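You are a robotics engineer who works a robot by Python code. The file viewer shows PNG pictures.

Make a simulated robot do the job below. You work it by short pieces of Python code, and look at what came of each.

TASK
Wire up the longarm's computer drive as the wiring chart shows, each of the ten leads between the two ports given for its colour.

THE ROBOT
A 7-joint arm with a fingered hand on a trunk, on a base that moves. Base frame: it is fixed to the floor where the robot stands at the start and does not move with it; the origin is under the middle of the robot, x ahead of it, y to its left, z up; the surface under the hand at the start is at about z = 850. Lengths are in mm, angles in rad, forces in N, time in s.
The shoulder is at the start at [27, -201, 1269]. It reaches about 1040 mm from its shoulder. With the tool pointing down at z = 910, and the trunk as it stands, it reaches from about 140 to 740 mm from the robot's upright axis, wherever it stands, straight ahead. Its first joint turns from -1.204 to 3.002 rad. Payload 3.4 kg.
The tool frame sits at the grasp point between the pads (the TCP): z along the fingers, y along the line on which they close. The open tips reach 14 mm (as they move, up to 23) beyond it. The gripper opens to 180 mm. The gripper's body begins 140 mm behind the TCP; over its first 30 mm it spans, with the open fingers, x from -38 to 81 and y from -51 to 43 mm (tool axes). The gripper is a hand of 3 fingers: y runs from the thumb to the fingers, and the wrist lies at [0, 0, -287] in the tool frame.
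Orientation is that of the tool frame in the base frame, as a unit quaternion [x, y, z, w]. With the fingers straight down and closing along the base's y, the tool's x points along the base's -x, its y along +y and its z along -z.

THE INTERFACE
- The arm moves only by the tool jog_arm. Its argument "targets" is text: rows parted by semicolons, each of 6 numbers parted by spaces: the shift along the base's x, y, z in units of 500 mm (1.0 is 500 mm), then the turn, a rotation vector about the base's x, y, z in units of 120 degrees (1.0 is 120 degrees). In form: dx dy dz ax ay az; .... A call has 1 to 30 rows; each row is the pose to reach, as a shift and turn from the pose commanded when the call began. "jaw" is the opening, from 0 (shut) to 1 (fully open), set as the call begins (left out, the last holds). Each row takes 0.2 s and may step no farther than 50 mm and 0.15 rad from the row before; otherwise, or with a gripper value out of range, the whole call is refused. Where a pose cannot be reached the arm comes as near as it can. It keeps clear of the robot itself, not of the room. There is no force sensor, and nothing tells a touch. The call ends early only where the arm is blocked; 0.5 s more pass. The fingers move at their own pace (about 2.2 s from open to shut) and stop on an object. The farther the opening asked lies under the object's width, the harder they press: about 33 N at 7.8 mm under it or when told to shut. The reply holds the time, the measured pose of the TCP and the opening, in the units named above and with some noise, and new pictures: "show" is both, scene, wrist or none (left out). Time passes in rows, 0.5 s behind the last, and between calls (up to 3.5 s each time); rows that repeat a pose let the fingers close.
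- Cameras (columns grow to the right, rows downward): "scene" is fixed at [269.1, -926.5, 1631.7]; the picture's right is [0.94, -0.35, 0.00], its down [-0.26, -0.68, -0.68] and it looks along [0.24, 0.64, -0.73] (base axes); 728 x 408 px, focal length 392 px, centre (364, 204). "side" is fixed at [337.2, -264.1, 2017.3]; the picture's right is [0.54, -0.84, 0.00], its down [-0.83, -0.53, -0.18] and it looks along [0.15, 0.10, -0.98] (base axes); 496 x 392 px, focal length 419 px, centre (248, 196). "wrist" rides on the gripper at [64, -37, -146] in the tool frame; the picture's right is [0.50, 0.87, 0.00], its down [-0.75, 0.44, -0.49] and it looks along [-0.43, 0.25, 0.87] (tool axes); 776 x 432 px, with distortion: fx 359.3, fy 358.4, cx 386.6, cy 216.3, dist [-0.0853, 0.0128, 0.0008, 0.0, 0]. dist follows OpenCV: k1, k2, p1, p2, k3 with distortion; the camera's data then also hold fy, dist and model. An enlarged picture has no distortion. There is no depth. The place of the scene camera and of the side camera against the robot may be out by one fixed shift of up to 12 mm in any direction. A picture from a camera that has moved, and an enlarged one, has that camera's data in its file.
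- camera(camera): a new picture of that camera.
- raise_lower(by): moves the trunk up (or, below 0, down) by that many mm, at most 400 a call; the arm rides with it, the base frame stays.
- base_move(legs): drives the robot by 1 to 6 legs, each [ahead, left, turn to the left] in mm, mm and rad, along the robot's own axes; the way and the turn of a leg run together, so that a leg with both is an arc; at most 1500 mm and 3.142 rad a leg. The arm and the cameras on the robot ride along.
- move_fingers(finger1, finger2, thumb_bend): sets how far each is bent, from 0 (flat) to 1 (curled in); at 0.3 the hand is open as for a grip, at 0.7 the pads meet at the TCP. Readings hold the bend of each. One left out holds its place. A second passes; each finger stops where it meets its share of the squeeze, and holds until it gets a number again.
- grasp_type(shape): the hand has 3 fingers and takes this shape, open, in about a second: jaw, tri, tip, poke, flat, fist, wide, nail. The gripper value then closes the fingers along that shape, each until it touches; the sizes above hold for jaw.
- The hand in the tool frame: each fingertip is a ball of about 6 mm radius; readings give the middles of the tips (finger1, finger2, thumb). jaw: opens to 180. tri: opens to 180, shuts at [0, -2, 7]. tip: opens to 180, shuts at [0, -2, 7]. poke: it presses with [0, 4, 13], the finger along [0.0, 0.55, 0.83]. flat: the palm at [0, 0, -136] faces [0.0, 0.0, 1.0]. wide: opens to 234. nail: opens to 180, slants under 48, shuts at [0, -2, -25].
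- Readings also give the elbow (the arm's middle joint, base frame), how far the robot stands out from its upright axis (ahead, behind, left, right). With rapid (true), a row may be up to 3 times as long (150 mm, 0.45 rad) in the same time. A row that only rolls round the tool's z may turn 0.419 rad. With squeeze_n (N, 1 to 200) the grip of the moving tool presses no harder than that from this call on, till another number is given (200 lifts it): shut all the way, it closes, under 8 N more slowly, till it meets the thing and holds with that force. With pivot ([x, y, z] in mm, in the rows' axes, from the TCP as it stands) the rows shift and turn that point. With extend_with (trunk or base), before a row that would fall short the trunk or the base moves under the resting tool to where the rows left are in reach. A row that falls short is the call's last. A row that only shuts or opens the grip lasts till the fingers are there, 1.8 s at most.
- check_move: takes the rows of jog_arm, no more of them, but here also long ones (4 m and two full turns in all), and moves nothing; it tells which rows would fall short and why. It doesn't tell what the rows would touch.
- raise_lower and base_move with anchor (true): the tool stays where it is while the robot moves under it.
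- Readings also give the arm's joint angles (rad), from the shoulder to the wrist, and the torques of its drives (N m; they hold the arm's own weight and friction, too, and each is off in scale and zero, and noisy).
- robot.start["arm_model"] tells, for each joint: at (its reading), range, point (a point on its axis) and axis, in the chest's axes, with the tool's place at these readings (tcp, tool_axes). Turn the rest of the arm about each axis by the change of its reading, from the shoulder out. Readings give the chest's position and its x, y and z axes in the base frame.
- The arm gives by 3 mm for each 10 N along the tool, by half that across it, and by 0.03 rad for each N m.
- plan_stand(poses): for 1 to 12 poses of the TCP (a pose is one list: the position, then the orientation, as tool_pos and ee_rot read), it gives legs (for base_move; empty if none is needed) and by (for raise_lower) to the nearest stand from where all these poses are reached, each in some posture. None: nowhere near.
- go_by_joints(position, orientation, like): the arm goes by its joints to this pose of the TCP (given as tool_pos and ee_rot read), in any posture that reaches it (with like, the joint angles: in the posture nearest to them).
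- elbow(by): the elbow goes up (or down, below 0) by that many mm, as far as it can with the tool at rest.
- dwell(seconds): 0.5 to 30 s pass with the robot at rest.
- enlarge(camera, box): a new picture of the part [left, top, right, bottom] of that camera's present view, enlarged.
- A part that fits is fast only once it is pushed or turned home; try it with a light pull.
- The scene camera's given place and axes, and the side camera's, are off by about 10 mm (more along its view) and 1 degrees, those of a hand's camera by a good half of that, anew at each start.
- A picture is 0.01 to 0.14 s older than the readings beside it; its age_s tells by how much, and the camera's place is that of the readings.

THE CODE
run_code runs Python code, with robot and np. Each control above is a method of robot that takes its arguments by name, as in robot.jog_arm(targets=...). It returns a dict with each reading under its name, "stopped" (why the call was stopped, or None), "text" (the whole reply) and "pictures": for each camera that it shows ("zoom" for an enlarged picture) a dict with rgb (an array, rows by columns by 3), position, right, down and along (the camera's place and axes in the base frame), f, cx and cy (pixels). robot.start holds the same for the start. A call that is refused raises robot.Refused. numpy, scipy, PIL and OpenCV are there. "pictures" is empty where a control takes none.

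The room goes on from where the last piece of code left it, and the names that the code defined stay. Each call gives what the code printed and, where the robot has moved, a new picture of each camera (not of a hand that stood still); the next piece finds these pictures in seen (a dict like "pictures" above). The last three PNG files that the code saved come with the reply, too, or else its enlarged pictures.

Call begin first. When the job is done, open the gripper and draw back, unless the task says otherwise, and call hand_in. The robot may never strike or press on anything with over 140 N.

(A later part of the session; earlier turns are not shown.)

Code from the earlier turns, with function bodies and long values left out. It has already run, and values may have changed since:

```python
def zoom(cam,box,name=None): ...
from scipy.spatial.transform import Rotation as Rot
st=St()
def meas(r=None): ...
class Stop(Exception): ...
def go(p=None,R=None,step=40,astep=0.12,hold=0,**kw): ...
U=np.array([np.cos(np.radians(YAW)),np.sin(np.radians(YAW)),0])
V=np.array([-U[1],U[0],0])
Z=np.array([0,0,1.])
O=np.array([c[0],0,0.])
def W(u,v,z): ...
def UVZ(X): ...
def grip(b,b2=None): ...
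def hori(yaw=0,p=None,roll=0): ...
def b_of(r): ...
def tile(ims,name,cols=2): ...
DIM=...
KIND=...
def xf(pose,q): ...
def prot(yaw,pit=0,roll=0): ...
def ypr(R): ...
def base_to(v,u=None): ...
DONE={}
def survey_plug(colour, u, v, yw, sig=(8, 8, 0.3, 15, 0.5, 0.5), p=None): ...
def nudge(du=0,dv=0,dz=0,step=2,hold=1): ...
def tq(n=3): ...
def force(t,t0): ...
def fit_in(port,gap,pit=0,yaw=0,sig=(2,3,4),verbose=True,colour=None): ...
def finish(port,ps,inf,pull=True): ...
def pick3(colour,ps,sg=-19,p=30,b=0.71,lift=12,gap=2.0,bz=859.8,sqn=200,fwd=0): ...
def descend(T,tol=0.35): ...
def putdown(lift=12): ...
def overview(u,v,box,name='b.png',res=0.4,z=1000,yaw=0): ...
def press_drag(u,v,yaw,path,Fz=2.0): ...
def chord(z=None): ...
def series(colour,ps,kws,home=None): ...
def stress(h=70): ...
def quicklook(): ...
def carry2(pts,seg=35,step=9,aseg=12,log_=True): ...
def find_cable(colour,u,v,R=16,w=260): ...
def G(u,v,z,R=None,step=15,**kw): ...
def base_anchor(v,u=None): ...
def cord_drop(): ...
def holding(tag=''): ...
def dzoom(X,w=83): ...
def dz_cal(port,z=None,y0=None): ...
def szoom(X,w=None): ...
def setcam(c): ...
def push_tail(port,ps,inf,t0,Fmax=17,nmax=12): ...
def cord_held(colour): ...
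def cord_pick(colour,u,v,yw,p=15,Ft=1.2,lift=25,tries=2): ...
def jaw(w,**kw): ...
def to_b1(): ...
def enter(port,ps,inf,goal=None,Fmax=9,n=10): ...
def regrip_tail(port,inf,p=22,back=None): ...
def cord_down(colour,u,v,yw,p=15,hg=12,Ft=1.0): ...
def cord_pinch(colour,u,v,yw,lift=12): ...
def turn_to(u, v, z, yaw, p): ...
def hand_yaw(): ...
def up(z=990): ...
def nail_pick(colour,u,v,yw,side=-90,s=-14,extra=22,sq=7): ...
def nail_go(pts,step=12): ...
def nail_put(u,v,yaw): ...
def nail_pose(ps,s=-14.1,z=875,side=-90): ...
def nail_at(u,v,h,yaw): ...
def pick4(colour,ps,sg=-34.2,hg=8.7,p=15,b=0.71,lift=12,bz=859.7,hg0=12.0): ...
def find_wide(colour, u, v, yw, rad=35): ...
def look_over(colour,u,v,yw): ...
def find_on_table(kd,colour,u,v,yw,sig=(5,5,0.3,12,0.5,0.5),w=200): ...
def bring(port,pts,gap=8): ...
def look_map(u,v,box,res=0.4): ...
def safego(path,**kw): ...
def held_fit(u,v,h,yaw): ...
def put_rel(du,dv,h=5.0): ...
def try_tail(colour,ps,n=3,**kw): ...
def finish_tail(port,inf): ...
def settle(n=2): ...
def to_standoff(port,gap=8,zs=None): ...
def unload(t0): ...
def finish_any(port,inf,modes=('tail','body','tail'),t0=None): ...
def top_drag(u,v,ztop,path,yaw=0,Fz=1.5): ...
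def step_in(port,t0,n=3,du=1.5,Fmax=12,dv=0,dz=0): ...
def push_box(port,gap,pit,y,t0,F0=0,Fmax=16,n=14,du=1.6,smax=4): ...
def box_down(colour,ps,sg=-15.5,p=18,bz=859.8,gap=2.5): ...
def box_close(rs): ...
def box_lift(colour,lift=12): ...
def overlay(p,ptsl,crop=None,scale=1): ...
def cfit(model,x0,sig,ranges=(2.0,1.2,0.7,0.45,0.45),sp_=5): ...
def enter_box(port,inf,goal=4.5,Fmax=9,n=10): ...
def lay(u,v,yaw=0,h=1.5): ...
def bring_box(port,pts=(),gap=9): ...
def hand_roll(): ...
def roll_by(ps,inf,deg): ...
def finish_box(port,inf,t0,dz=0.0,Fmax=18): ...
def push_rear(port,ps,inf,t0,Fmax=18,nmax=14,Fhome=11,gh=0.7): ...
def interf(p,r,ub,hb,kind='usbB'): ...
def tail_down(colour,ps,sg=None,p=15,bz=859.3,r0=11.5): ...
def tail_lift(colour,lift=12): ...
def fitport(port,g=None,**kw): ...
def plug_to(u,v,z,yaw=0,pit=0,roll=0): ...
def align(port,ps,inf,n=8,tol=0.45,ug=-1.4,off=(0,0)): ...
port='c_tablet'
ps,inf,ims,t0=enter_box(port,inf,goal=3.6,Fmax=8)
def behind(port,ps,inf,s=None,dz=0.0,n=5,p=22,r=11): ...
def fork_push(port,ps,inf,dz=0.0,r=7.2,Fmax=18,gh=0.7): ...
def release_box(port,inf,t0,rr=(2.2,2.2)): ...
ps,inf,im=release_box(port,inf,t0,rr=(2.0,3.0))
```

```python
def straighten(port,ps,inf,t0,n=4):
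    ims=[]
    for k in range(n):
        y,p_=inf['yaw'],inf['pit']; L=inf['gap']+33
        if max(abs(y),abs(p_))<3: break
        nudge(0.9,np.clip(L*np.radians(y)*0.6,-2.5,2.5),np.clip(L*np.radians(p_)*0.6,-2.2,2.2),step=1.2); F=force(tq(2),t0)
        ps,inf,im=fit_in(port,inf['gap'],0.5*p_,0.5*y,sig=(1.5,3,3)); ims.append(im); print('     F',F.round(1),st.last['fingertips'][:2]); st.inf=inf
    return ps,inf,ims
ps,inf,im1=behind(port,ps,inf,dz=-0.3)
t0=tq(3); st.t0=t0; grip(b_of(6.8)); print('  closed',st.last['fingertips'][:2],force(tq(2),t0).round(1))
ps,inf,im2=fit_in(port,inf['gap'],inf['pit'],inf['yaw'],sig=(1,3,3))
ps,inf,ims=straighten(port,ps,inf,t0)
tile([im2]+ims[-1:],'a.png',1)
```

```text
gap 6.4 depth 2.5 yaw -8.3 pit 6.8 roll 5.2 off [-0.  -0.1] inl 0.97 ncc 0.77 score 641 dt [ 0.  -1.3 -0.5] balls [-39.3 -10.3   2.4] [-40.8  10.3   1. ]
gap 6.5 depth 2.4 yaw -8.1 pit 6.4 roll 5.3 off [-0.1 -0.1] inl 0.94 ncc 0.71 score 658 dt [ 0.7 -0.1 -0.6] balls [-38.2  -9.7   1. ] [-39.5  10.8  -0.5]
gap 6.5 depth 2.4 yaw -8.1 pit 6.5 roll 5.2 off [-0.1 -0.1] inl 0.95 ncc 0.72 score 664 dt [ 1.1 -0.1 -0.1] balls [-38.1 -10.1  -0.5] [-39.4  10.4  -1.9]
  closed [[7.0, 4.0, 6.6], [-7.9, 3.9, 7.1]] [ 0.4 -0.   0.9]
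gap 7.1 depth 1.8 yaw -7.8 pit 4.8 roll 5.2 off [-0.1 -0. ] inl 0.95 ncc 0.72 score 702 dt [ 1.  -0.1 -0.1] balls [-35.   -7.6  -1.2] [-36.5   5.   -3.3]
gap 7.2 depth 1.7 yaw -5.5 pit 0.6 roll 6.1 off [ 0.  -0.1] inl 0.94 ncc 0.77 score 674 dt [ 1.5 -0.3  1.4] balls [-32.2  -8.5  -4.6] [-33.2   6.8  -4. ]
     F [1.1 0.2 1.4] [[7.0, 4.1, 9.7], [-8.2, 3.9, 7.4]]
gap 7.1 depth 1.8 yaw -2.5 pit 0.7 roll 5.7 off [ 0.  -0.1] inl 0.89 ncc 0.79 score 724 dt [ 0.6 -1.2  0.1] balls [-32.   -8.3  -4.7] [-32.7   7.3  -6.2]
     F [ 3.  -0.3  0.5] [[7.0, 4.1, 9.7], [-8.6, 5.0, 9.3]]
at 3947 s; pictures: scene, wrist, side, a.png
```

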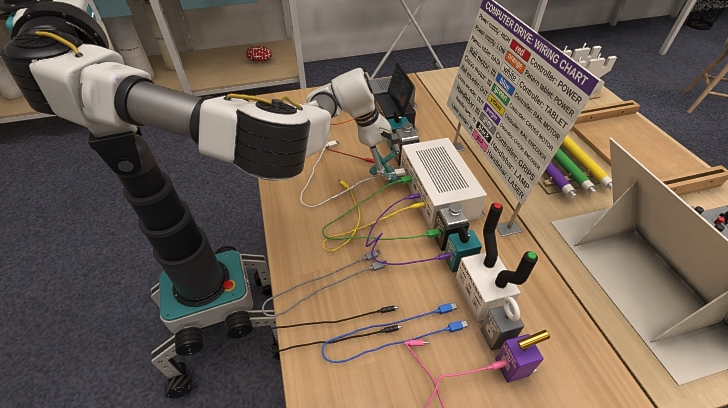

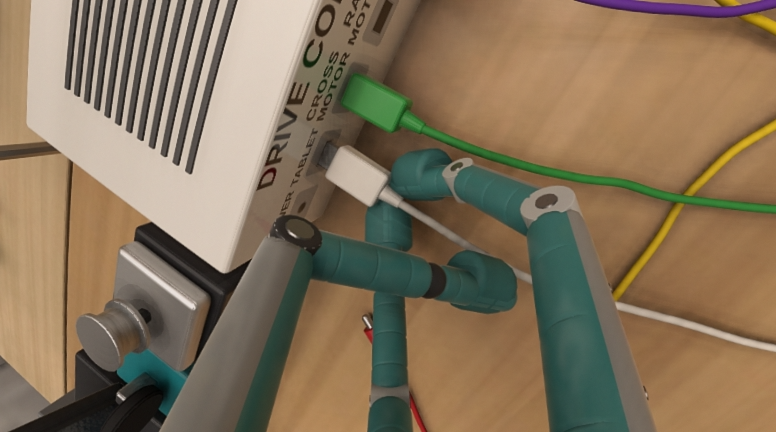

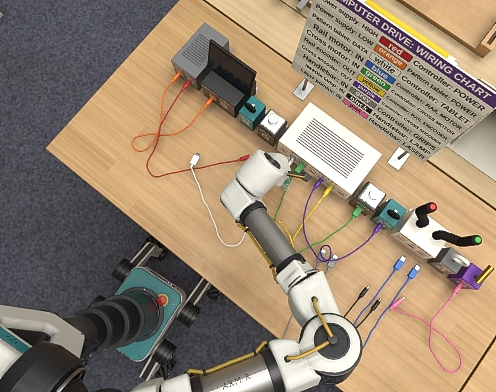

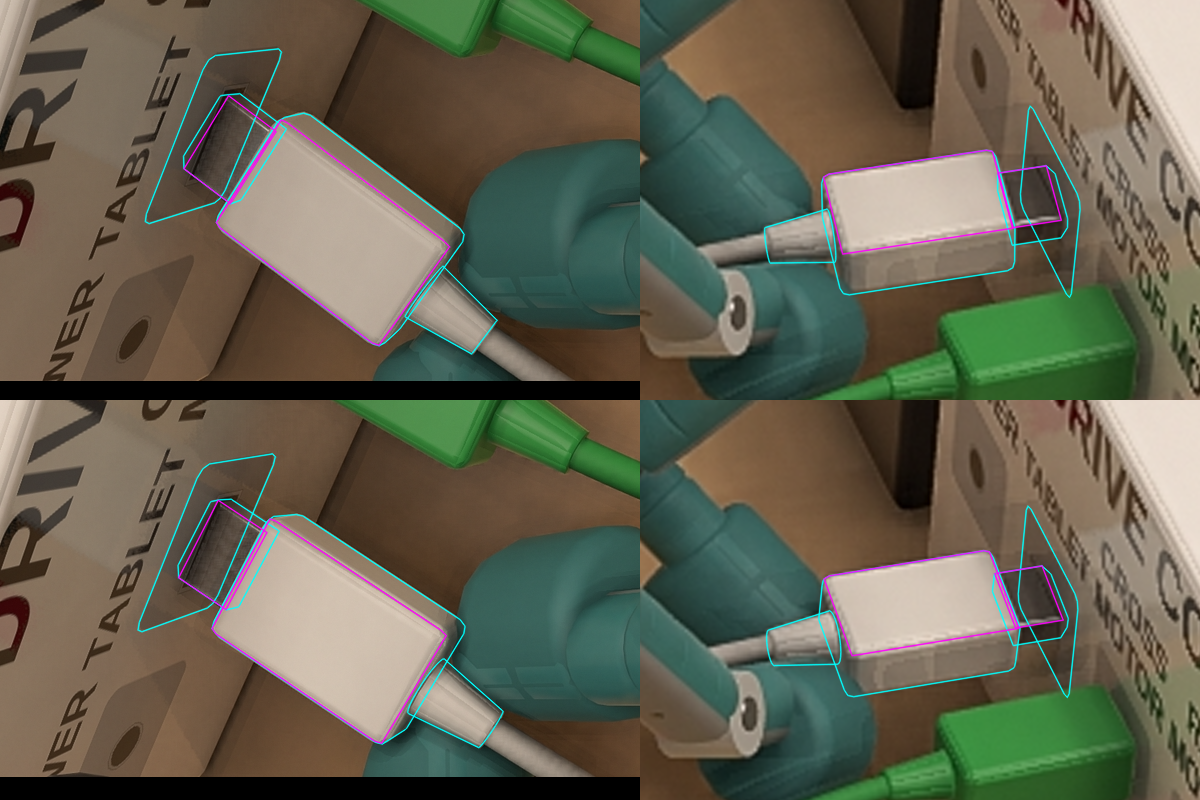

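```python
def push_rear(port,ps,inf,t0,Fmax=18,nmax=14,Fhome=11,gh=0.7,dun=2.2):
    ims=[]; home=0
    for k in range(nmax):
        g0=inf['gap']; y,p_=inf['yaw'],inf['pit']; L=g0+30; big=max(abs(y),abs(p_))>2.5 and g0>gh
        du=1.3 if big else dun; hb=np.mean([q[2] for q in inf['balls']])
        if g0>gh: nudge(du,np.clip(L*np.radians(y)*0.4,-1,1),np.clip(L*np.radians(p_)*0.4,-1,1)-0.15*max(hb-3,0),step=1.5)
        else: nudge(1.6,0,-0.1,step=1)
        F=force(tq(2),t0); f=st.last['fingertips'][:2]
        ps,inf,im=fit_in(port,max(0.3,g0-0.8),0.5*p_,0.5*y,sig=(1.8,2,2)); ims.append(im); print('     F',F.round(1),f); st.inf=inf
        sb=np.max([q[0] for q in inf['balls']]); hb=np.mean([q[2] for q in inf['balls']])
        if inf['gap']<gh: home+=1
        if (home>=1 and F[0]>Fhome+2) or (home>=2 and F[0]>Fhome) or F[0]>Fmax or sb>-28 or abs(hb)>8.5 or max(abs(inf['yaw']),abs(inf['pit']))>8: break
    return ps,inf,ims
ps,inf,ims=push_rear(port,ps,inf,t0,nmax=5,dun=1.6)
tile(ims[-2:],'a.png',1)
```

```text
gap 6.8 depth 2.1 yaw -0.5 pit -5.3 roll 4.6 off [-0.   0.1] inl 0.88 ncc 0.78 score 710 dt [ 1.4 -0.5  0.4] balls [-32.9  -9.1  -4.9] [-32.9   8.1  -5.4]
     F [ 4.2 -0.   0.8] [[9.5, 4.6, 5.5], [-7.7, 5.2, 4.3]]
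gap 6.5 depth 2.4 yaw -1.3 pit 1.5 roll 5.1 off [-0.1 -0.2] inl 0.90 ncc 0.75 score 690 dt [ 1.5 -1.3  0.3] balls [-31.6  -8.8  -3.7] [-32.4   6.7  -5.7]
     F [ 5.6 -0.1  0.7] [[8.0, 3.9, 8.6], [-7.6, 5.6, 8.6]]
gap 5.7 depth 3.2 yaw -0.7 pit -0.0 roll 4.9 off [-0.1 -0.1] inl 0.90 ncc 0.75 score 674 dt [ 0.3 -0.   0.5] balls [-31.5  -8.1  -3.6] [-31.2   6.2  -4.8]
     F [ 7.4 -0.4  0.7] [[7.7, 3.0, 7.2], [-6.7, 3.4, 7.0]]
gap 5.5 depth 3.4 yaw -0.2 pit 0.8 roll 5.0 off [-0.2 -0.2] inl 0.90 ncc 0.80 score 685 dt [ 0.9 -1.2  1. ] balls [-31.2  -8.   -3.9] [-30.8   6.3  -5.1]
     F [9.6 0.  0.2] [[7.7, 3.0, 7.2], [-6.7, 3.4, 7.0]]
gap 4.6 depth 4.3 yaw 0.2 pit 4.2 roll 4.3 off [-0.3 -0.3] inl 0.99 ncc 0.73 score 638 dt [0.5 0.1 1.1] balls [-32.3  -9.9  -3.7] [-31.7   6.3  -6.1]
     F [ 5.4 -0.3  1.1] [[10.1, 7.2, 8.3], [-6.3, 8.0, 9.2]]
at 3955 s; pictures: scene, wrist, side, a.png
```

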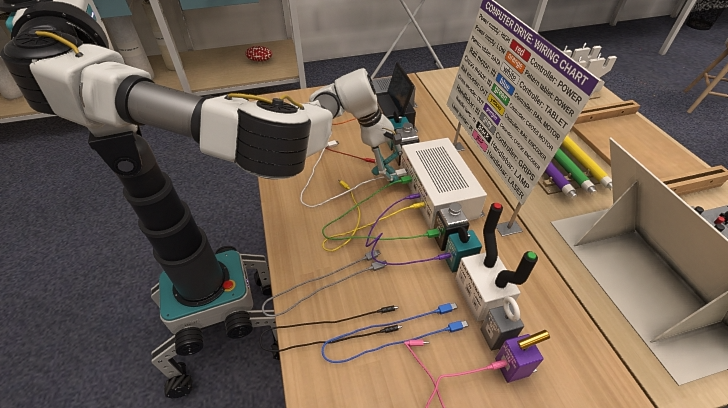

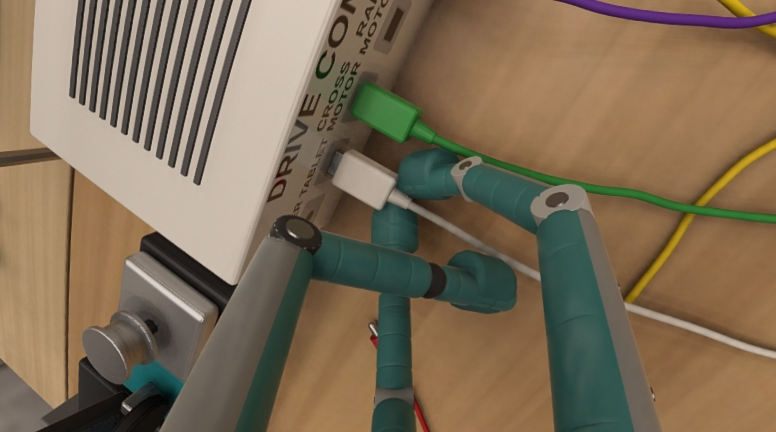

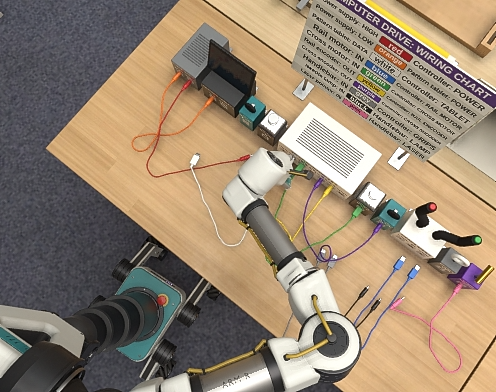

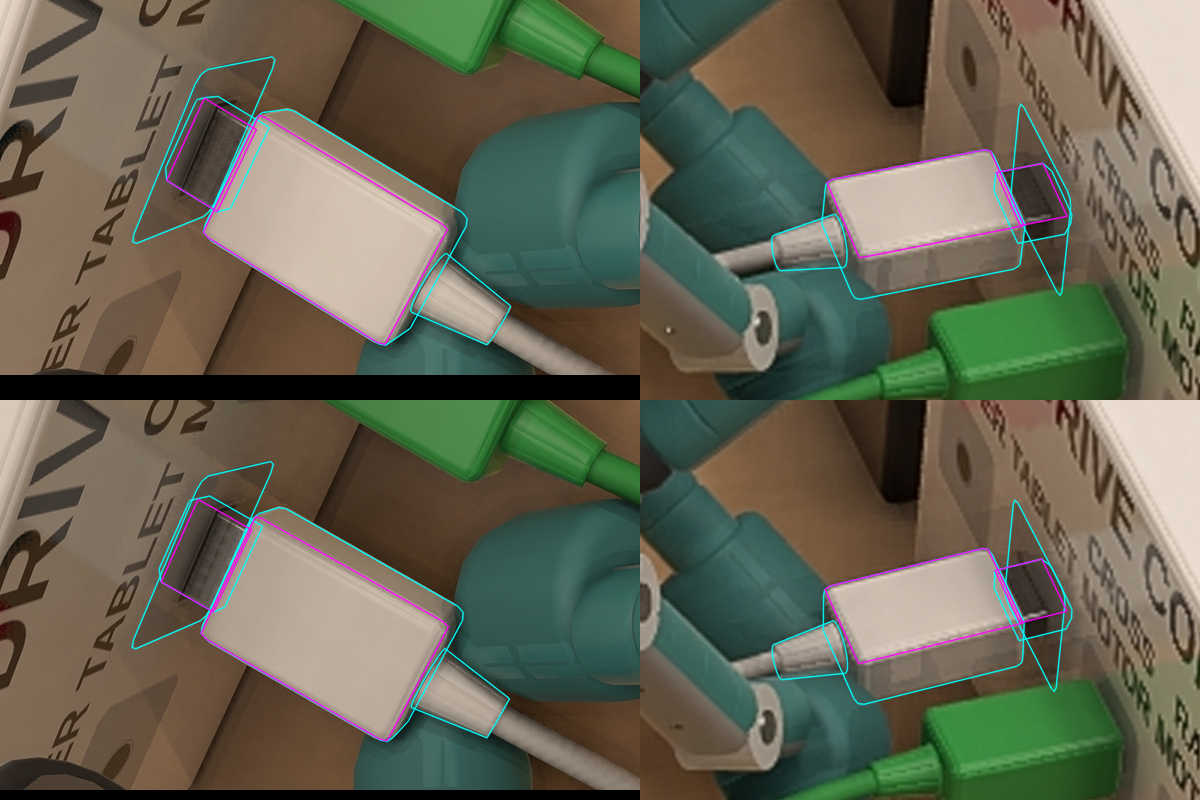

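```python
unload(t0); nudge(-2,0,0,hold=0); grip(b_of(11)); st.last=robot.dwell(seconds=0.5)
ps,inf,im=fit_in(port,inf['gap'],inf['pit'],inf['yaw'],sig=(1,2,2))
ps,inf=fork_push(port,ps,inf,dz=1.5)
```

```text
gap 4.3 depth 4.6 yaw -0.1 pit -2.2 roll 3.3 off [-0.1 -0. ] inl 0.86 ncc 0.76 score 733 dt [ 0.  -0.2 -0.6] balls [-40.9  -9.6  -6.4] [-38.8   8.9  -8.4]
gap 4.4 depth 4.5 yaw -0.6 pit -2.2 roll 3.5 off [-0.  -0.1] inl 0.87 ncc 0.79 score 642 dt [ 0.9 -0.2 -0.2] balls [-37.2  -9.4   2.3] [-36.4   9.2   0.2]
gap 4.5 depth 4.4 yaw -0.7 pit -2.2 roll 4.1 off [-0.1 -0. ] inl 0.92 ncc 0.77 score 666 dt [ 1.3 -0.5  0.2] balls [-38.3  -9.7   2.5] [-37.6   8.9   0.2]
gap 4.4 depth 4.5 yaw -1.2 pit -1.6 roll 4.2 off [-0.  -0.1] inl 0.92 ncc 0.78 score 668 dt [ 0.8 -1.3  0.2] balls [-38.3  -9.5   2.5] [-37.7   9.1   0.2]
gap 4.4 depth 4.5 yaw -1.4 pit -1.5 roll 4.0 off [ 0.  -0.1] inl 0.91 ncc 0.78 score 665 dt [ 0.9 -1.3 -0.1] balls [-37.8  -9.5   2.1] [-37.3   9.1  -0.2]
  closed [[8.2, 4.1, 7.0], [-8.9, 4.1, 6.2]] [ 1.  -0.1  0.3]
gap 4.5 depth 4.4 yaw -2.1 pit -1.5 roll 4.4 off [-0. -0.] inl 0.95 ncc 0.79 score 655 dt [ 0.9 -1.4  0.1] balls [-36.   -8.5   2.6] [-36.8   8.6   2.1]
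gap 4.5 depth 4.4 yaw -1.5 pit -1.2 roll 4.2 off [-0.1 -0. ] inl 0.95 ncc 0.76 score 628 dt [ 1.7 -0.7  0.1] balls [-35.3  -9.    2.3] [-35.7   7.3   1.8]
     F [ 1.8 -0.1  0.7] [[8.8, 4.7, 7.3], [-7.5, 4.5, 6.7]]
gap 4.5 depth 4.4 yaw -0.2 pit 0.1 roll 4.1 off [-0.2 -0.1] inl 0.94 ncc 0.78 score 590 dt [ 0.7 -1.6  0. ] balls [-35.3  -8.1   2.3] [-35.9   7.4   0.8]
     F [ 3.  -0.5  1. ] [[7.7, 5.7, 7.3], [-7.8, 6.5, 7.5]]
gap 4.5 depth 4.4 yaw 0.3 pit 1.1 roll 4.1 off [-0.2 -0.1] inl 0.94 ncc 0.79 score 582 dt [0.2 0.8 0.3] balls [-32.6  -7.8   1.9] [-33.1   7.7   0.4]
     F [ 3.9 -0.1 -0.2] [[7.7, 5.7, 7.3], [-7.8, 6.5, 7.5]]
gap 4.3 depth 4.6 yaw -1.9 pit 2.0 roll 4.3 off [-0.2 -0.1] inl 0.92 ncc 0.77 score 616 dt [1.6 0.1 0.1] balls [-31.4  -9.    3.4] [-32.2   7.9   2.4]
     F [11.4 -0.4  0.5] [[8.1, 2.7, 7.9], [-8.9, 2.9, 7.6]]
gap 0.2 depth 8.7 yaw -0.0 pit 1.1 roll 3.6 off [-0.2 -0.1] inl 0.89 ncc 0.80 score 589 dt [ 1.2 -0.2  0.3] balls [-32.1  -8.7   2.6] [-32.8   8.    1.9]
     F [10.8 -0.4  1.7] [[7.8, 2.3, 8.1], [-8.9, 2.9, 7.6]]
gap 0.2 depth 8.7 yaw -0.1 pit 1.4 roll 3.3 off [-0.2 -0.1] inl 0.87 ncc 0.79 score 597 dt [ 1.3 -0.2  0.2] balls [-31.9  -8.7   2.6] [-32.5   8.    1.9]
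     F [12.6 -0.1  0.4] [[7.8, 2.3, 8.1], [-8.9, 2.9, 7.6]]
gap 0.2 depth 8.7 yaw 0.4 pit 0.6 roll 2.7 off [-0.2 -0.3] inl 0.85 ncc 0.78 score 657 dt [ 0.1 -0.6 -0.5] balls [-57.2 -19.   23.9] [-56.5  19.2  21.6]
at 3986 s; pictures: scene, wrist, side, a.png
```

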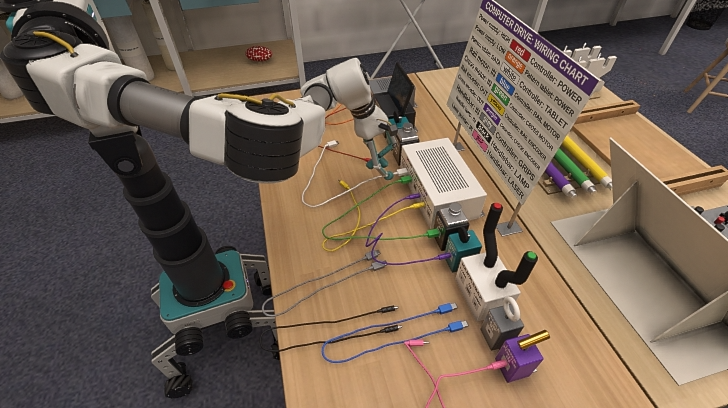

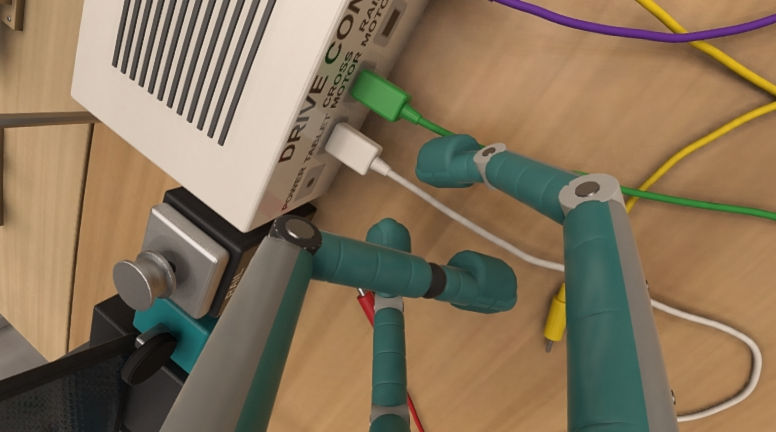

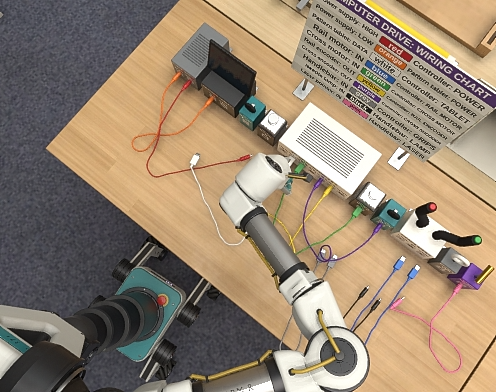

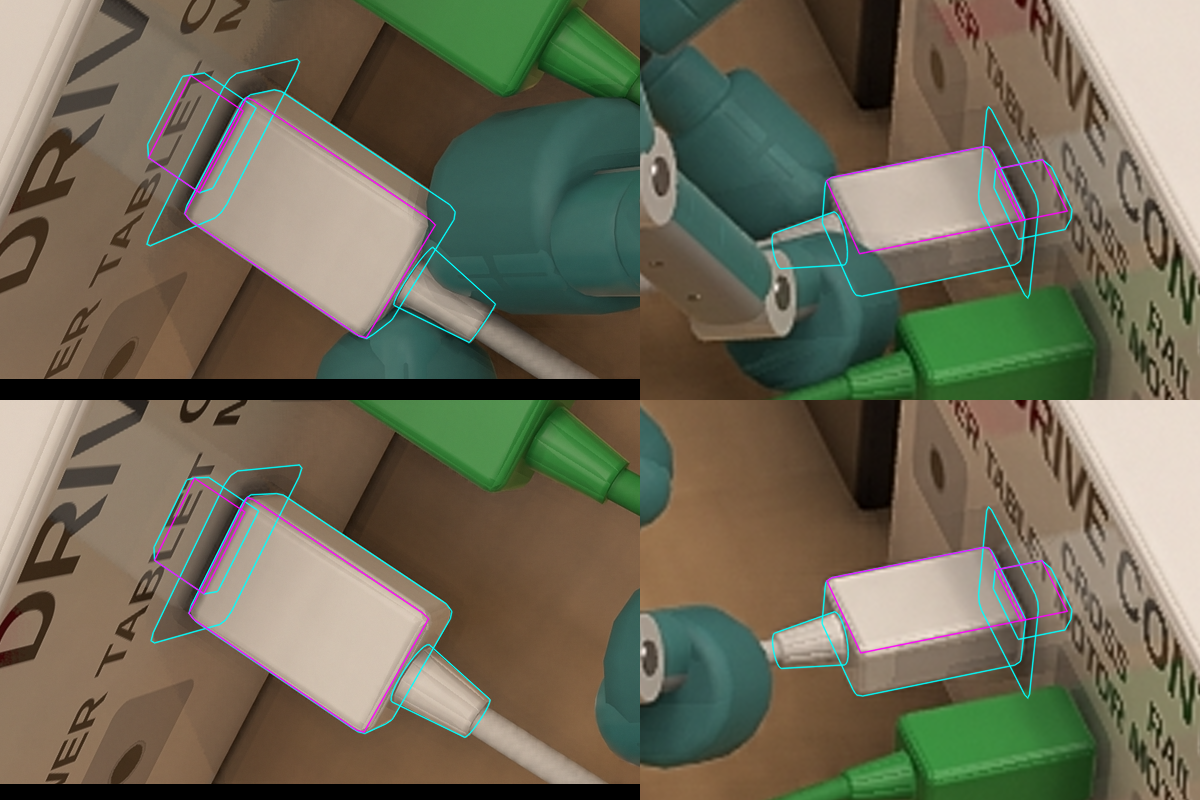

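```python
go(st.p+Z*40-U*30,step=15); up(); base_to(190,-690); st.kb=None
turn_to(-175,0,960,10,18)
u,v,yw=look_over('white',-155,5,15); print(u,v,yw)
ps,top=survey_plug('white',u,v,yw,sig=(4,4,.3,8,.5,.5),p=18); tile([top],'a.png',1)
```

```text
base None [17.8, 252.3, -0.004] (array([-688.57,  184.84]), -0.004) tool [-66.31  48.05 990.2 ]
blobs [[23.0, -159.0, 27.0, 11.0]]
-158.65322318230758 26.954069904467186 10.911821288459993
white at [-158.9   25.8  855.3] yaw 11.0 inl 0.95 score 382
  blocked area left/right mm2 [0.0, 17.6875]
at 3997 s; pictures: scene, wrist, side, a.png
```

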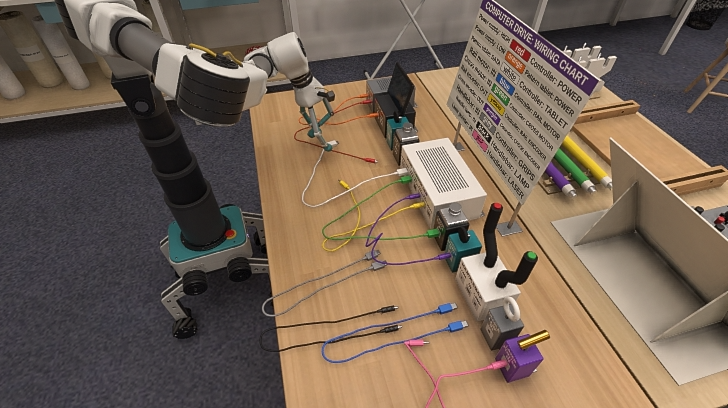

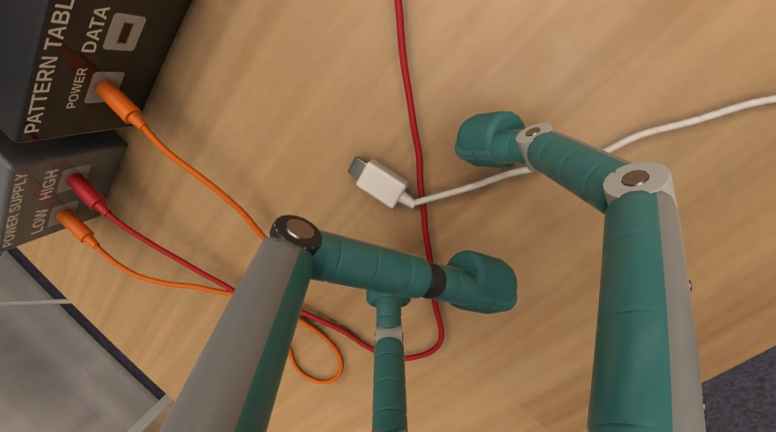

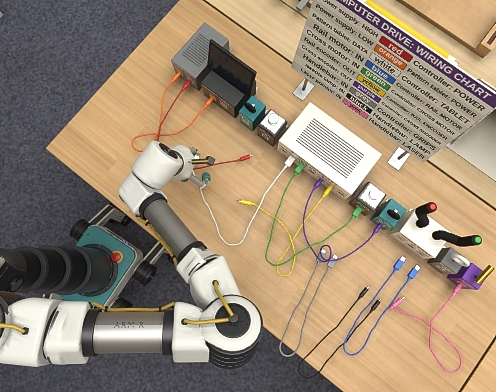

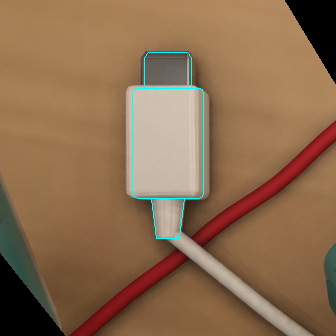

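```python
def relay(colour,u,v,yw,pts,side=-90,s=-13,extra=20,p=18):
    ok=nail_pick(colour,u,v,yw,side=side,s=s,extra=extra)
    if not ok: tile(st.dbg,'a.png',3); raise Stop('nail miss')
    nail_go(pts); a=zoom('wrist',[200,60,580,330]); q=pts[-1]; nail_put(q[0],q[1],q[3])
    up(); to_b1(); turn_to(q[0]-20,q[1],960,q[3],p)
    u,v,yw=look_over(colour,q[0],q[1],q[3]); ps,top=survey_plug(colour,u,v,yw,sig=(4,4,.3,8,.5,.5),p=p); tile([a,top],'a.png',2)
    return ps
ps=relay('white',-159,26,11,[(-130,35,30,8),(-90,48,25,3)],s=-12.5,extra=18)
```

```text
white at [-158.5   26.9  855.1] yaw 11.3 inl 0.82 score 331
nail down 857.4 [ 0.1 -0.5 -2.1] shut [[14.9, 8.9, -25.4], [-14.8, 9.1, -25.0], [0.3, -18.0, -26.2]] lifted [[13.7, 9.8, -26.6], [-12.2, 8.4, -26.3], [0.5, -18.8, -24.9]] 23.0
[-103.   48.  856.] 24.3 [ 1.41  0.74 -1.82  1.77  1.36 -1.24 -0.44]
[[36.8, 20.8, 8.1], [-37.1, 21.4, 6.6], [0.3, 53.8, -37.8]]
blobs [[4.0, -87.0, 45.0, -3.0]]
white at [-89.9  45.4 855.6] yaw -2.5 inl 0.96 score 387
  blocked area left/right mm2 [0.0, 0.0]
at 4047 s; pictures: scene, wrist, side, a.png
```

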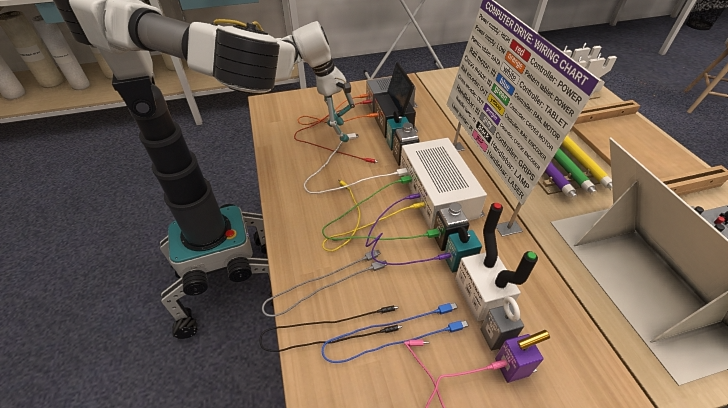

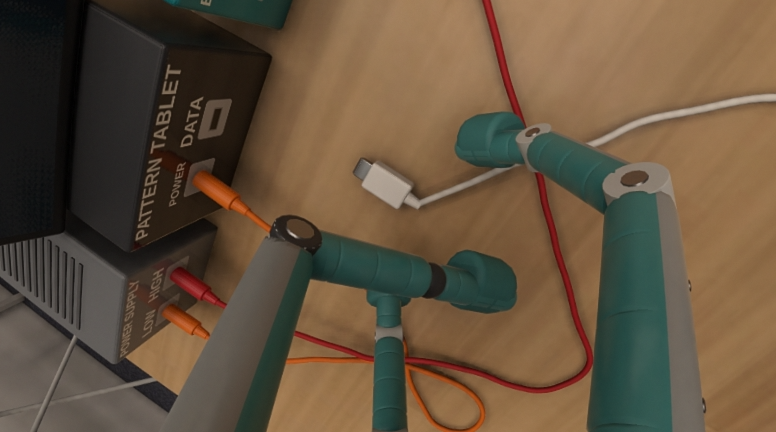

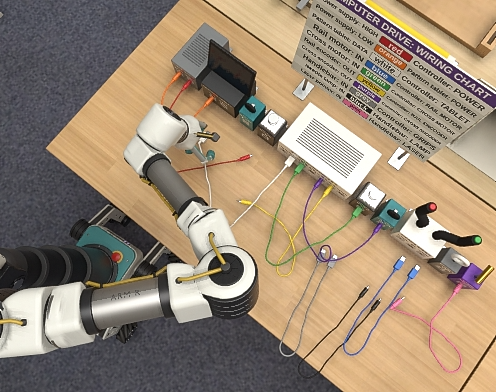

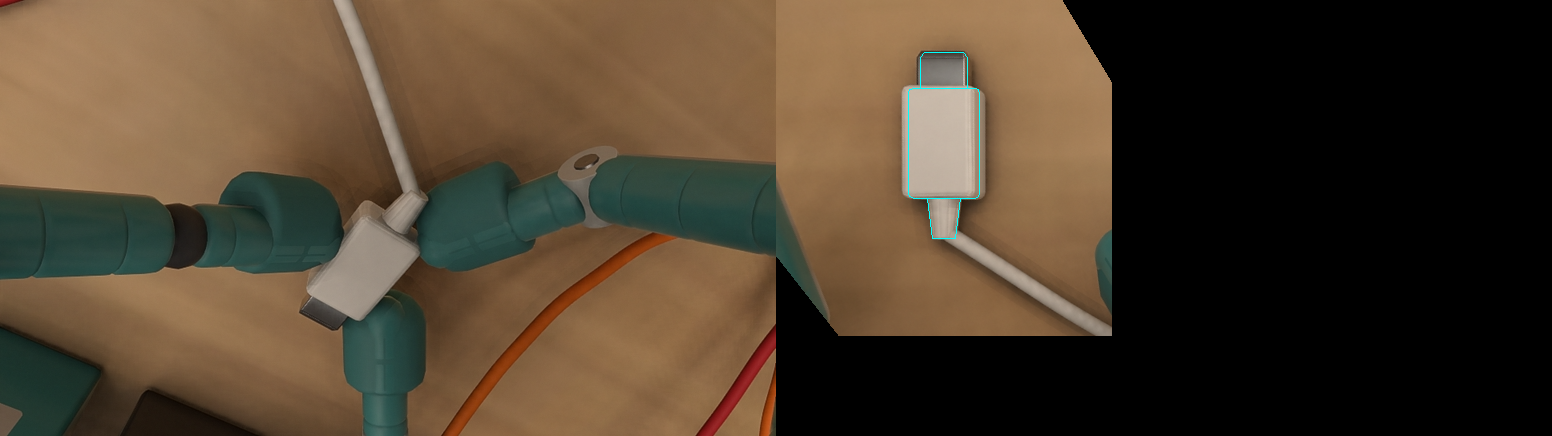

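```python
def box_pick(colour,ps,sg=None,bz=None):
    d=DIM[KIND[colour]]; A=KIND[colour]=='usbA'
    ps=box_down(colour,ps,sg=sg or (-16.0 if A else -15.3),p=17 if A else 18,bz=bz or (859.1 if A else 859.5))
    box_close([12.6 if A else 11.5]); grip(0.71); print(st.last['fingertips'][:2]); st.dbg.append(zoom('wrist',[300,135,480,236]))
    ps,ims=box_lift(colour); f=st.last['fingertips'][:2]
    if ps is None or abs(f[0][1]-f[1][1])>3 or abs(f[0][2]-f[1][2])>2.2 or st.frac<0.6: tile(st.dbg[1:]+ims,'a.png',2); raise Stop('poor pinch')
    return ps
port='tab_data'
ps=box_pick('white',ps)
ps,inf,ims=bring_box(port,[(-70,50,888,0)]); print('hand roll',hand_roll())
tile(ims,'a.png',1)
```

```text
white at [-88.2  46.  856.3] yaw -2.6 inl 0.90 score 351
white at [-90.1  44.7 856.8] yaw -2.5 inl 0.85 score 357
  balls [[-17.3, -17.3, 0.8], [-17.2, 17.8, 2.5]] mid [-17.3   0.2   1.6] dyaw 0.1 bz 859.2
  r 12.6 [[13.0, 7.2, 7.6], [-12.9, 6.1, 7.5]]
[[13.0, 2.8, 8.3], [-13.5, 2.3, 9.8]]
plug [-80.4  47.4 865.4] ypr [ 2.5 -2.6  6.2] inl 0.63 balls [-17.5 -14.1   5.8] [-14.3  11.9   1.9]
frac 0.89 relyaw 4.9 [[13.0, 2.8, 8.3], [-13.5, 2.3, 9.8]]
relyaw [-1.0, -1.1]
plug [-48.9  48.7 888.3] ypr [0.2 0.9 3.1] inl 0.79 balls [-15.4 -12.8   3.4] [-14.7  13.6   0.7]
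tip [-6.8 -0.8 -2.1] root [-15.7  -0.7  -2.3] ypr [-0.7  1.1  4.7] inl 0.78 ncc 0.64 dt [ 2.7 -0.2  0.2] [-0.   0.1] balls [-15.3 -12.8   4.2] [-14.9  13.5   0.8]
tip [-4.2  0.3  0.5] root [-13.1   0.4   0.3] ypr [-0.8  1.3  5. ] inl 0.67 ncc 0.53 dt [ 1.1 -0.9 -1.3] [-0.   0.1] balls [-15.2 -13.    4.8] [-14.9  13.3   1.2]
tip [-3.  -0.7  0. ] root [-11.9  -0.5  -0.2] ypr [-1.   1.4  4.8] inl 0.68 ncc 0.51 dt [ 1.1 -0.9 -0.9] [-0.   0.1] balls [-15.2 -13.1   5.1] [-14.9  13.3   1.6]
tip [-2.4 -0.1  0.4] root [-11.3   0.    0.2] ypr [-0.7  1.2  4.9] inl 0.71 ncc 0.50 dt [ 1.1 -1.  -0.8] [-0.   0.1] balls [-15.3 -13.1   5.2] [-14.9  13.2   1.8]
[[13.0, 2.8, 8.3], [-13.5, 2.3, 9.8]]
hand roll -0.005404510376012878
at 4070 s; pictures: scene, wrist, side, a.png
```

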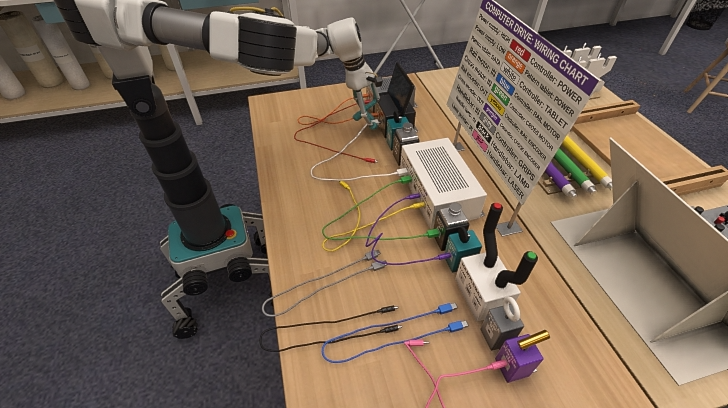

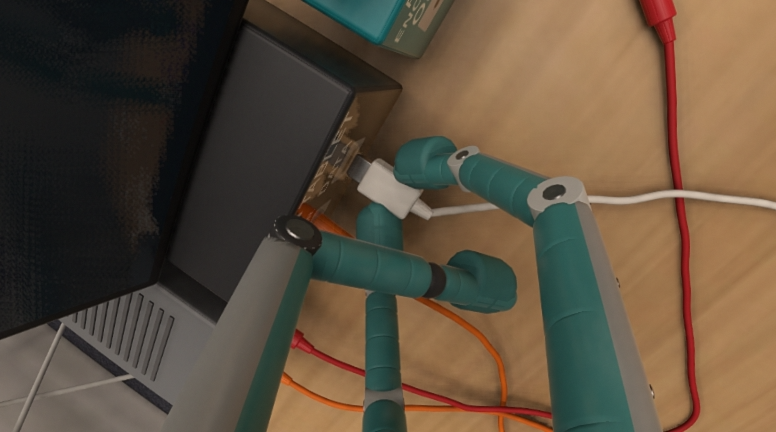

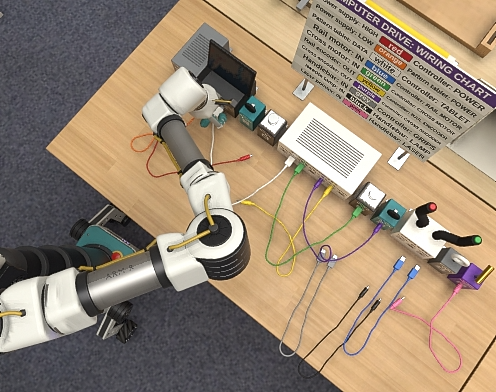

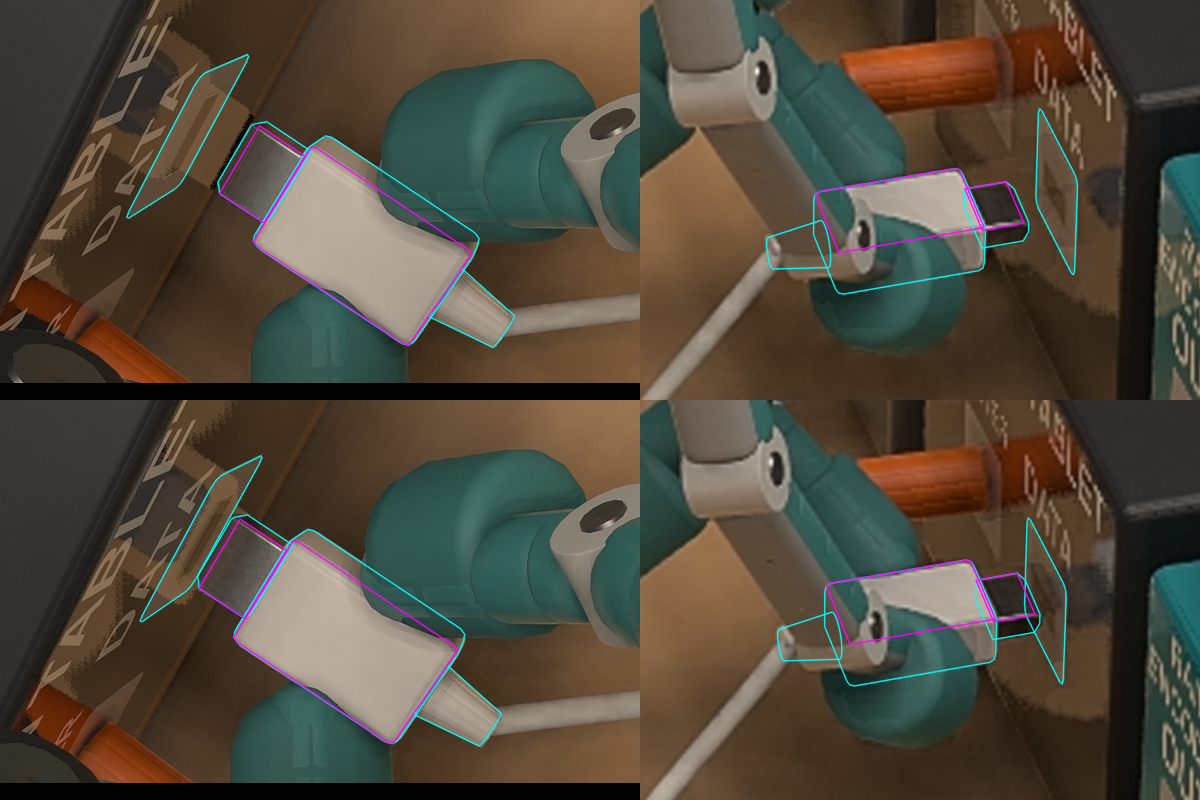

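```python
def enter_box(port,inf,goal=4.5,Fmax=9,n=10,off=(0,0)):
    d=DIM[KIND[st.colour]]; t0=tq(3); st.t0=t0; ims=[]
    for k in range(8):
        t=inf['tip']-np.array([0,off[0],off[1]])
        if t[0]>1.4: break
        c=0.5 if t[0]<0.0 else 0; nudge(1.4,-c*t[1],-c*t[2],step=1); F=force(tq(2),t0)
        ps,inf,im=fitport(port,sig=(1.5,.7,.7,2,2,2)); print('     F',F.round(1),st.last['fingertips'][:2]); ims.append(im); st.inf=inf
        if (F[0]>3.5 and inf['tip'][0]<0.3) or F[0]>7 or max(abs(ypr(ps[1])[:2]))>6: tile(ims[-2:],'a.png',1); raise Stop('not entering')
    gap=d['ml']-inf['tip'][0]; y,pit,_=ypr(ps[1]); s0=None
    for k in range(n):
        L=gap+16; nudge(1.5,np.clip(L*np.radians(y)*0.6,-.8,.8),np.clip(L*np.radians(pit)*0.5,-.6,.6)-0.05,step=1); F=force(tq(2),t0); f=st.last['fingertips'][:2]
        ps,inf,im=fit_in(port,gap-0.8,pit,y,sig=(1.5,2,3)); ims.append(im); print('     F',F.round(1),f); st.inf=inf
        gap,pit,y=inf['gap'],inf['pit'],inf['yaw']; sb=np.mean([q[0] for q in inf['balls']]); s0=s0 or sb
        if F[0]>Fmax or abs(pit)>7 or abs(y)>6 or d['ml']-gap>goal or sb>s0+3.5: break
    return ps,inf,ims,t0
ps,inf,ims,t0=enter_box(port,inf,goal=4.2,Fmax=10,off=(-0.5,0))
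tile(ims[-2:],'a.png',1)
```

```text
tip [-1.9  0.1  0.1] root [-10.8   0.2  -0.1] ypr [-0.8  1.4  4.8] inl 0.71 ncc 0.51 dt [ 0.8 -0.1 -0.1] [-0.   0.1] balls [-15.2 -13.1   5.4] [-14.9  13.2   1.9]
     F [-0.3 -0.6  0.5] [[13.0, 2.8, 8.3], [-13.5, 2.3, 9.8]]
tip [-0.5 -0.1  0.2] root [-9.4  0.   0. ] ypr [-0.9  1.3  4.8] inl 0.76 ncc 0.48 dt [ 1.  -1.1 -0.1] [-0.   0.1] balls [-15.2 -13.1   5.3] [-14.9  13.2   1.8]
     F [-0.  -0.2  0.3] [[13.0, 2.8, 8.3], [-13.5, 2.3, 9.8]]
tip [ 0.1 -0.3 -0. ] root [-8.8 -0.3 -0.3] ypr [-0.2  2.1  4.5] inl 0.76 ncc 0.44 dt [ 2.2 -0.6  0.2] [0.  0.1] balls [-15.3 -13.9   4.3] [-14.6  12.2   2.5]
     F [ 1.   0.2 -0.1] [[13.5, 3.8, 9.3], [-12.7, 2.8, 9.3]]
tip [ 0.9 -0.4  0.2] root [-8.  -0.2 -0. ] ypr [-1.7  1.6  4.7] inl 0.86 ncc 0.40 dt [0.5 0.1 0.4] [0.  0.1] balls [-15.6 -12.9   4.1] [-14.9  12.3   2.8]
     F [ 1.7 -0.5  1.1] [[12.3, 5.4, 9.0], [-12.9, 3.7, 8.8]]
tip [ 1.7 -0.1 -0.4] root [-7.2  0.1 -0.8] ypr [-1.1  2.9  4.1] inl 0.82 ncc 0.36 dt [ 1.2 -0.5  0.7] [-0.   0.1] balls [-15.2 -13.    4. ] [-14.2  12.2   2.9]
     F [ 3.4 -0.  -0.7] [[12.3, 5.4, 9.0], [-12.9, 3.7, 8.8]]
gap 7.0 depth 1.9 yaw -3.2 pit 2.4 roll 2.2 off [-0.3  0.1] inl 0.79 ncc 0.32 score 315 dt [ 1.9 -0.6 -0.5] balls [-15.3 -13.    3.8] [-14.1  12.    3.5]
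     F [ 3.  -0.4  0.9] [[12.0, 6.5, 8.7], [-12.9, 3.7, 8.8]]
gap 6.7 depth 2.2 yaw -2.3 pit 3.9 roll 1.3 off [-0.2  0. ] inl 0.80 ncc 0.25 score 284 dt [ 2.  -0.6  0.3] balls [-14.4 -13.3   4.3] [-14.4  12.3   4.2]
     F [ 6.1  0.1 -1.3] [[11.9, 6.8, 8.8], [-13.7, 5.6, 8.7]]
gap 6.4 depth 2.5 yaw -0.7 pit 4.1 roll 0.6 off [-0.1  0. ] inl 0.79 ncc 0.28 score 289 dt [ 0.7 -1.1  0.1] balls [-14.3 -13.5   4.6] [-13.6  12.1   4.8]
     F [ 7.4 -0.5 -2.1] [[11.9, 6.8, 8.8], [-13.7, 5.6, 8.7]]
gap 6.1 depth 2.8 yaw -0.2 pit 2.9 roll 0.8 off [-0.2  0. ] inl 0.80 ncc 0.26 score 243 dt [ 1.9 -0.5  0.4] balls [-14.1 -13.3   4.1] [-14.5  12.8   3.6]
     F [ 6.1 -0.5 -0.1] [[11.9, 6.8, 8.8], [-14.2, 6.9, 9.0]]
gap 5.6 depth 3.3 yaw 2.4 pit 0.2 roll 0.3 off [-0.2  0.2] inl 0.81 ncc 0.22 score 279 dt [ 1.4 -0.2  1. ] balls [-13.3 -13.7   4.6] [-15.4  13.    4.3]
     F [ 7.  -0.4  0. ] [[12.1, 6.4, 9.4], [-14.5, 9.4, 8.9]]
gap 5.3 depth 3.6 yaw 1.2 pit 0.0 roll 0.7 off [-0.1  0.1] inl 0.82 ncc 0.29 score 243 dt [ 1.1 -1.1 -0.1] balls [-13.7 -12.5   3.2] [-13.8  12.3   3.8]
     F [ 7.7  0.1 -0.2] [[11.5, 7.9, 9.9], [-13.3, 8.1, 9.0]]
gap 5.0 depth 3.9 yaw 3.1 pit 1.3 roll 0.1 off [-0.7 -0. ] inl 0.79 ncc 0.33 score 157 dt [ 1.9 -0.5 -0.6] balls [-11.  -12.1   2.4] [-13.   12.8   2. ]
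     F [ 9.4  0.4 -1.3] [[11.3, 6.9, 10.1], [-13.4, 10.1, 9.6]]
gap 4.9 depth 4.0 yaw 1.1 pit 1.0 roll -0.2 off [-0.1  0.1] inl 0.84 ncc 0.20 score 185 dt [ 1.3  0.1 -1.9] balls [-12.5 -13.2   2.8] [-11.8  11.6   3.1]
     F [ 8.9  0.5 -0.5] [[12.5, 9.2, 9.6], [-12.3, 8.8, 9.4]]
gap 4.8 depth 4.1 yaw -1.2 pit 0.1 roll 0.8 off [-0.   0.1] inl 0.84 ncc 0.18 score 82 dt [ 1.2 -1.1 -1.1] balls [-10.7 -13.2   3. ] [-11.   11.6   3. ]
     F [ 9.   0.6 -0.7] [[12.5, 9.2, 9.6], [-12.3, 8.8, 9.4]]
at 4088 s; pictures: scene, wrist, side, a.png
```

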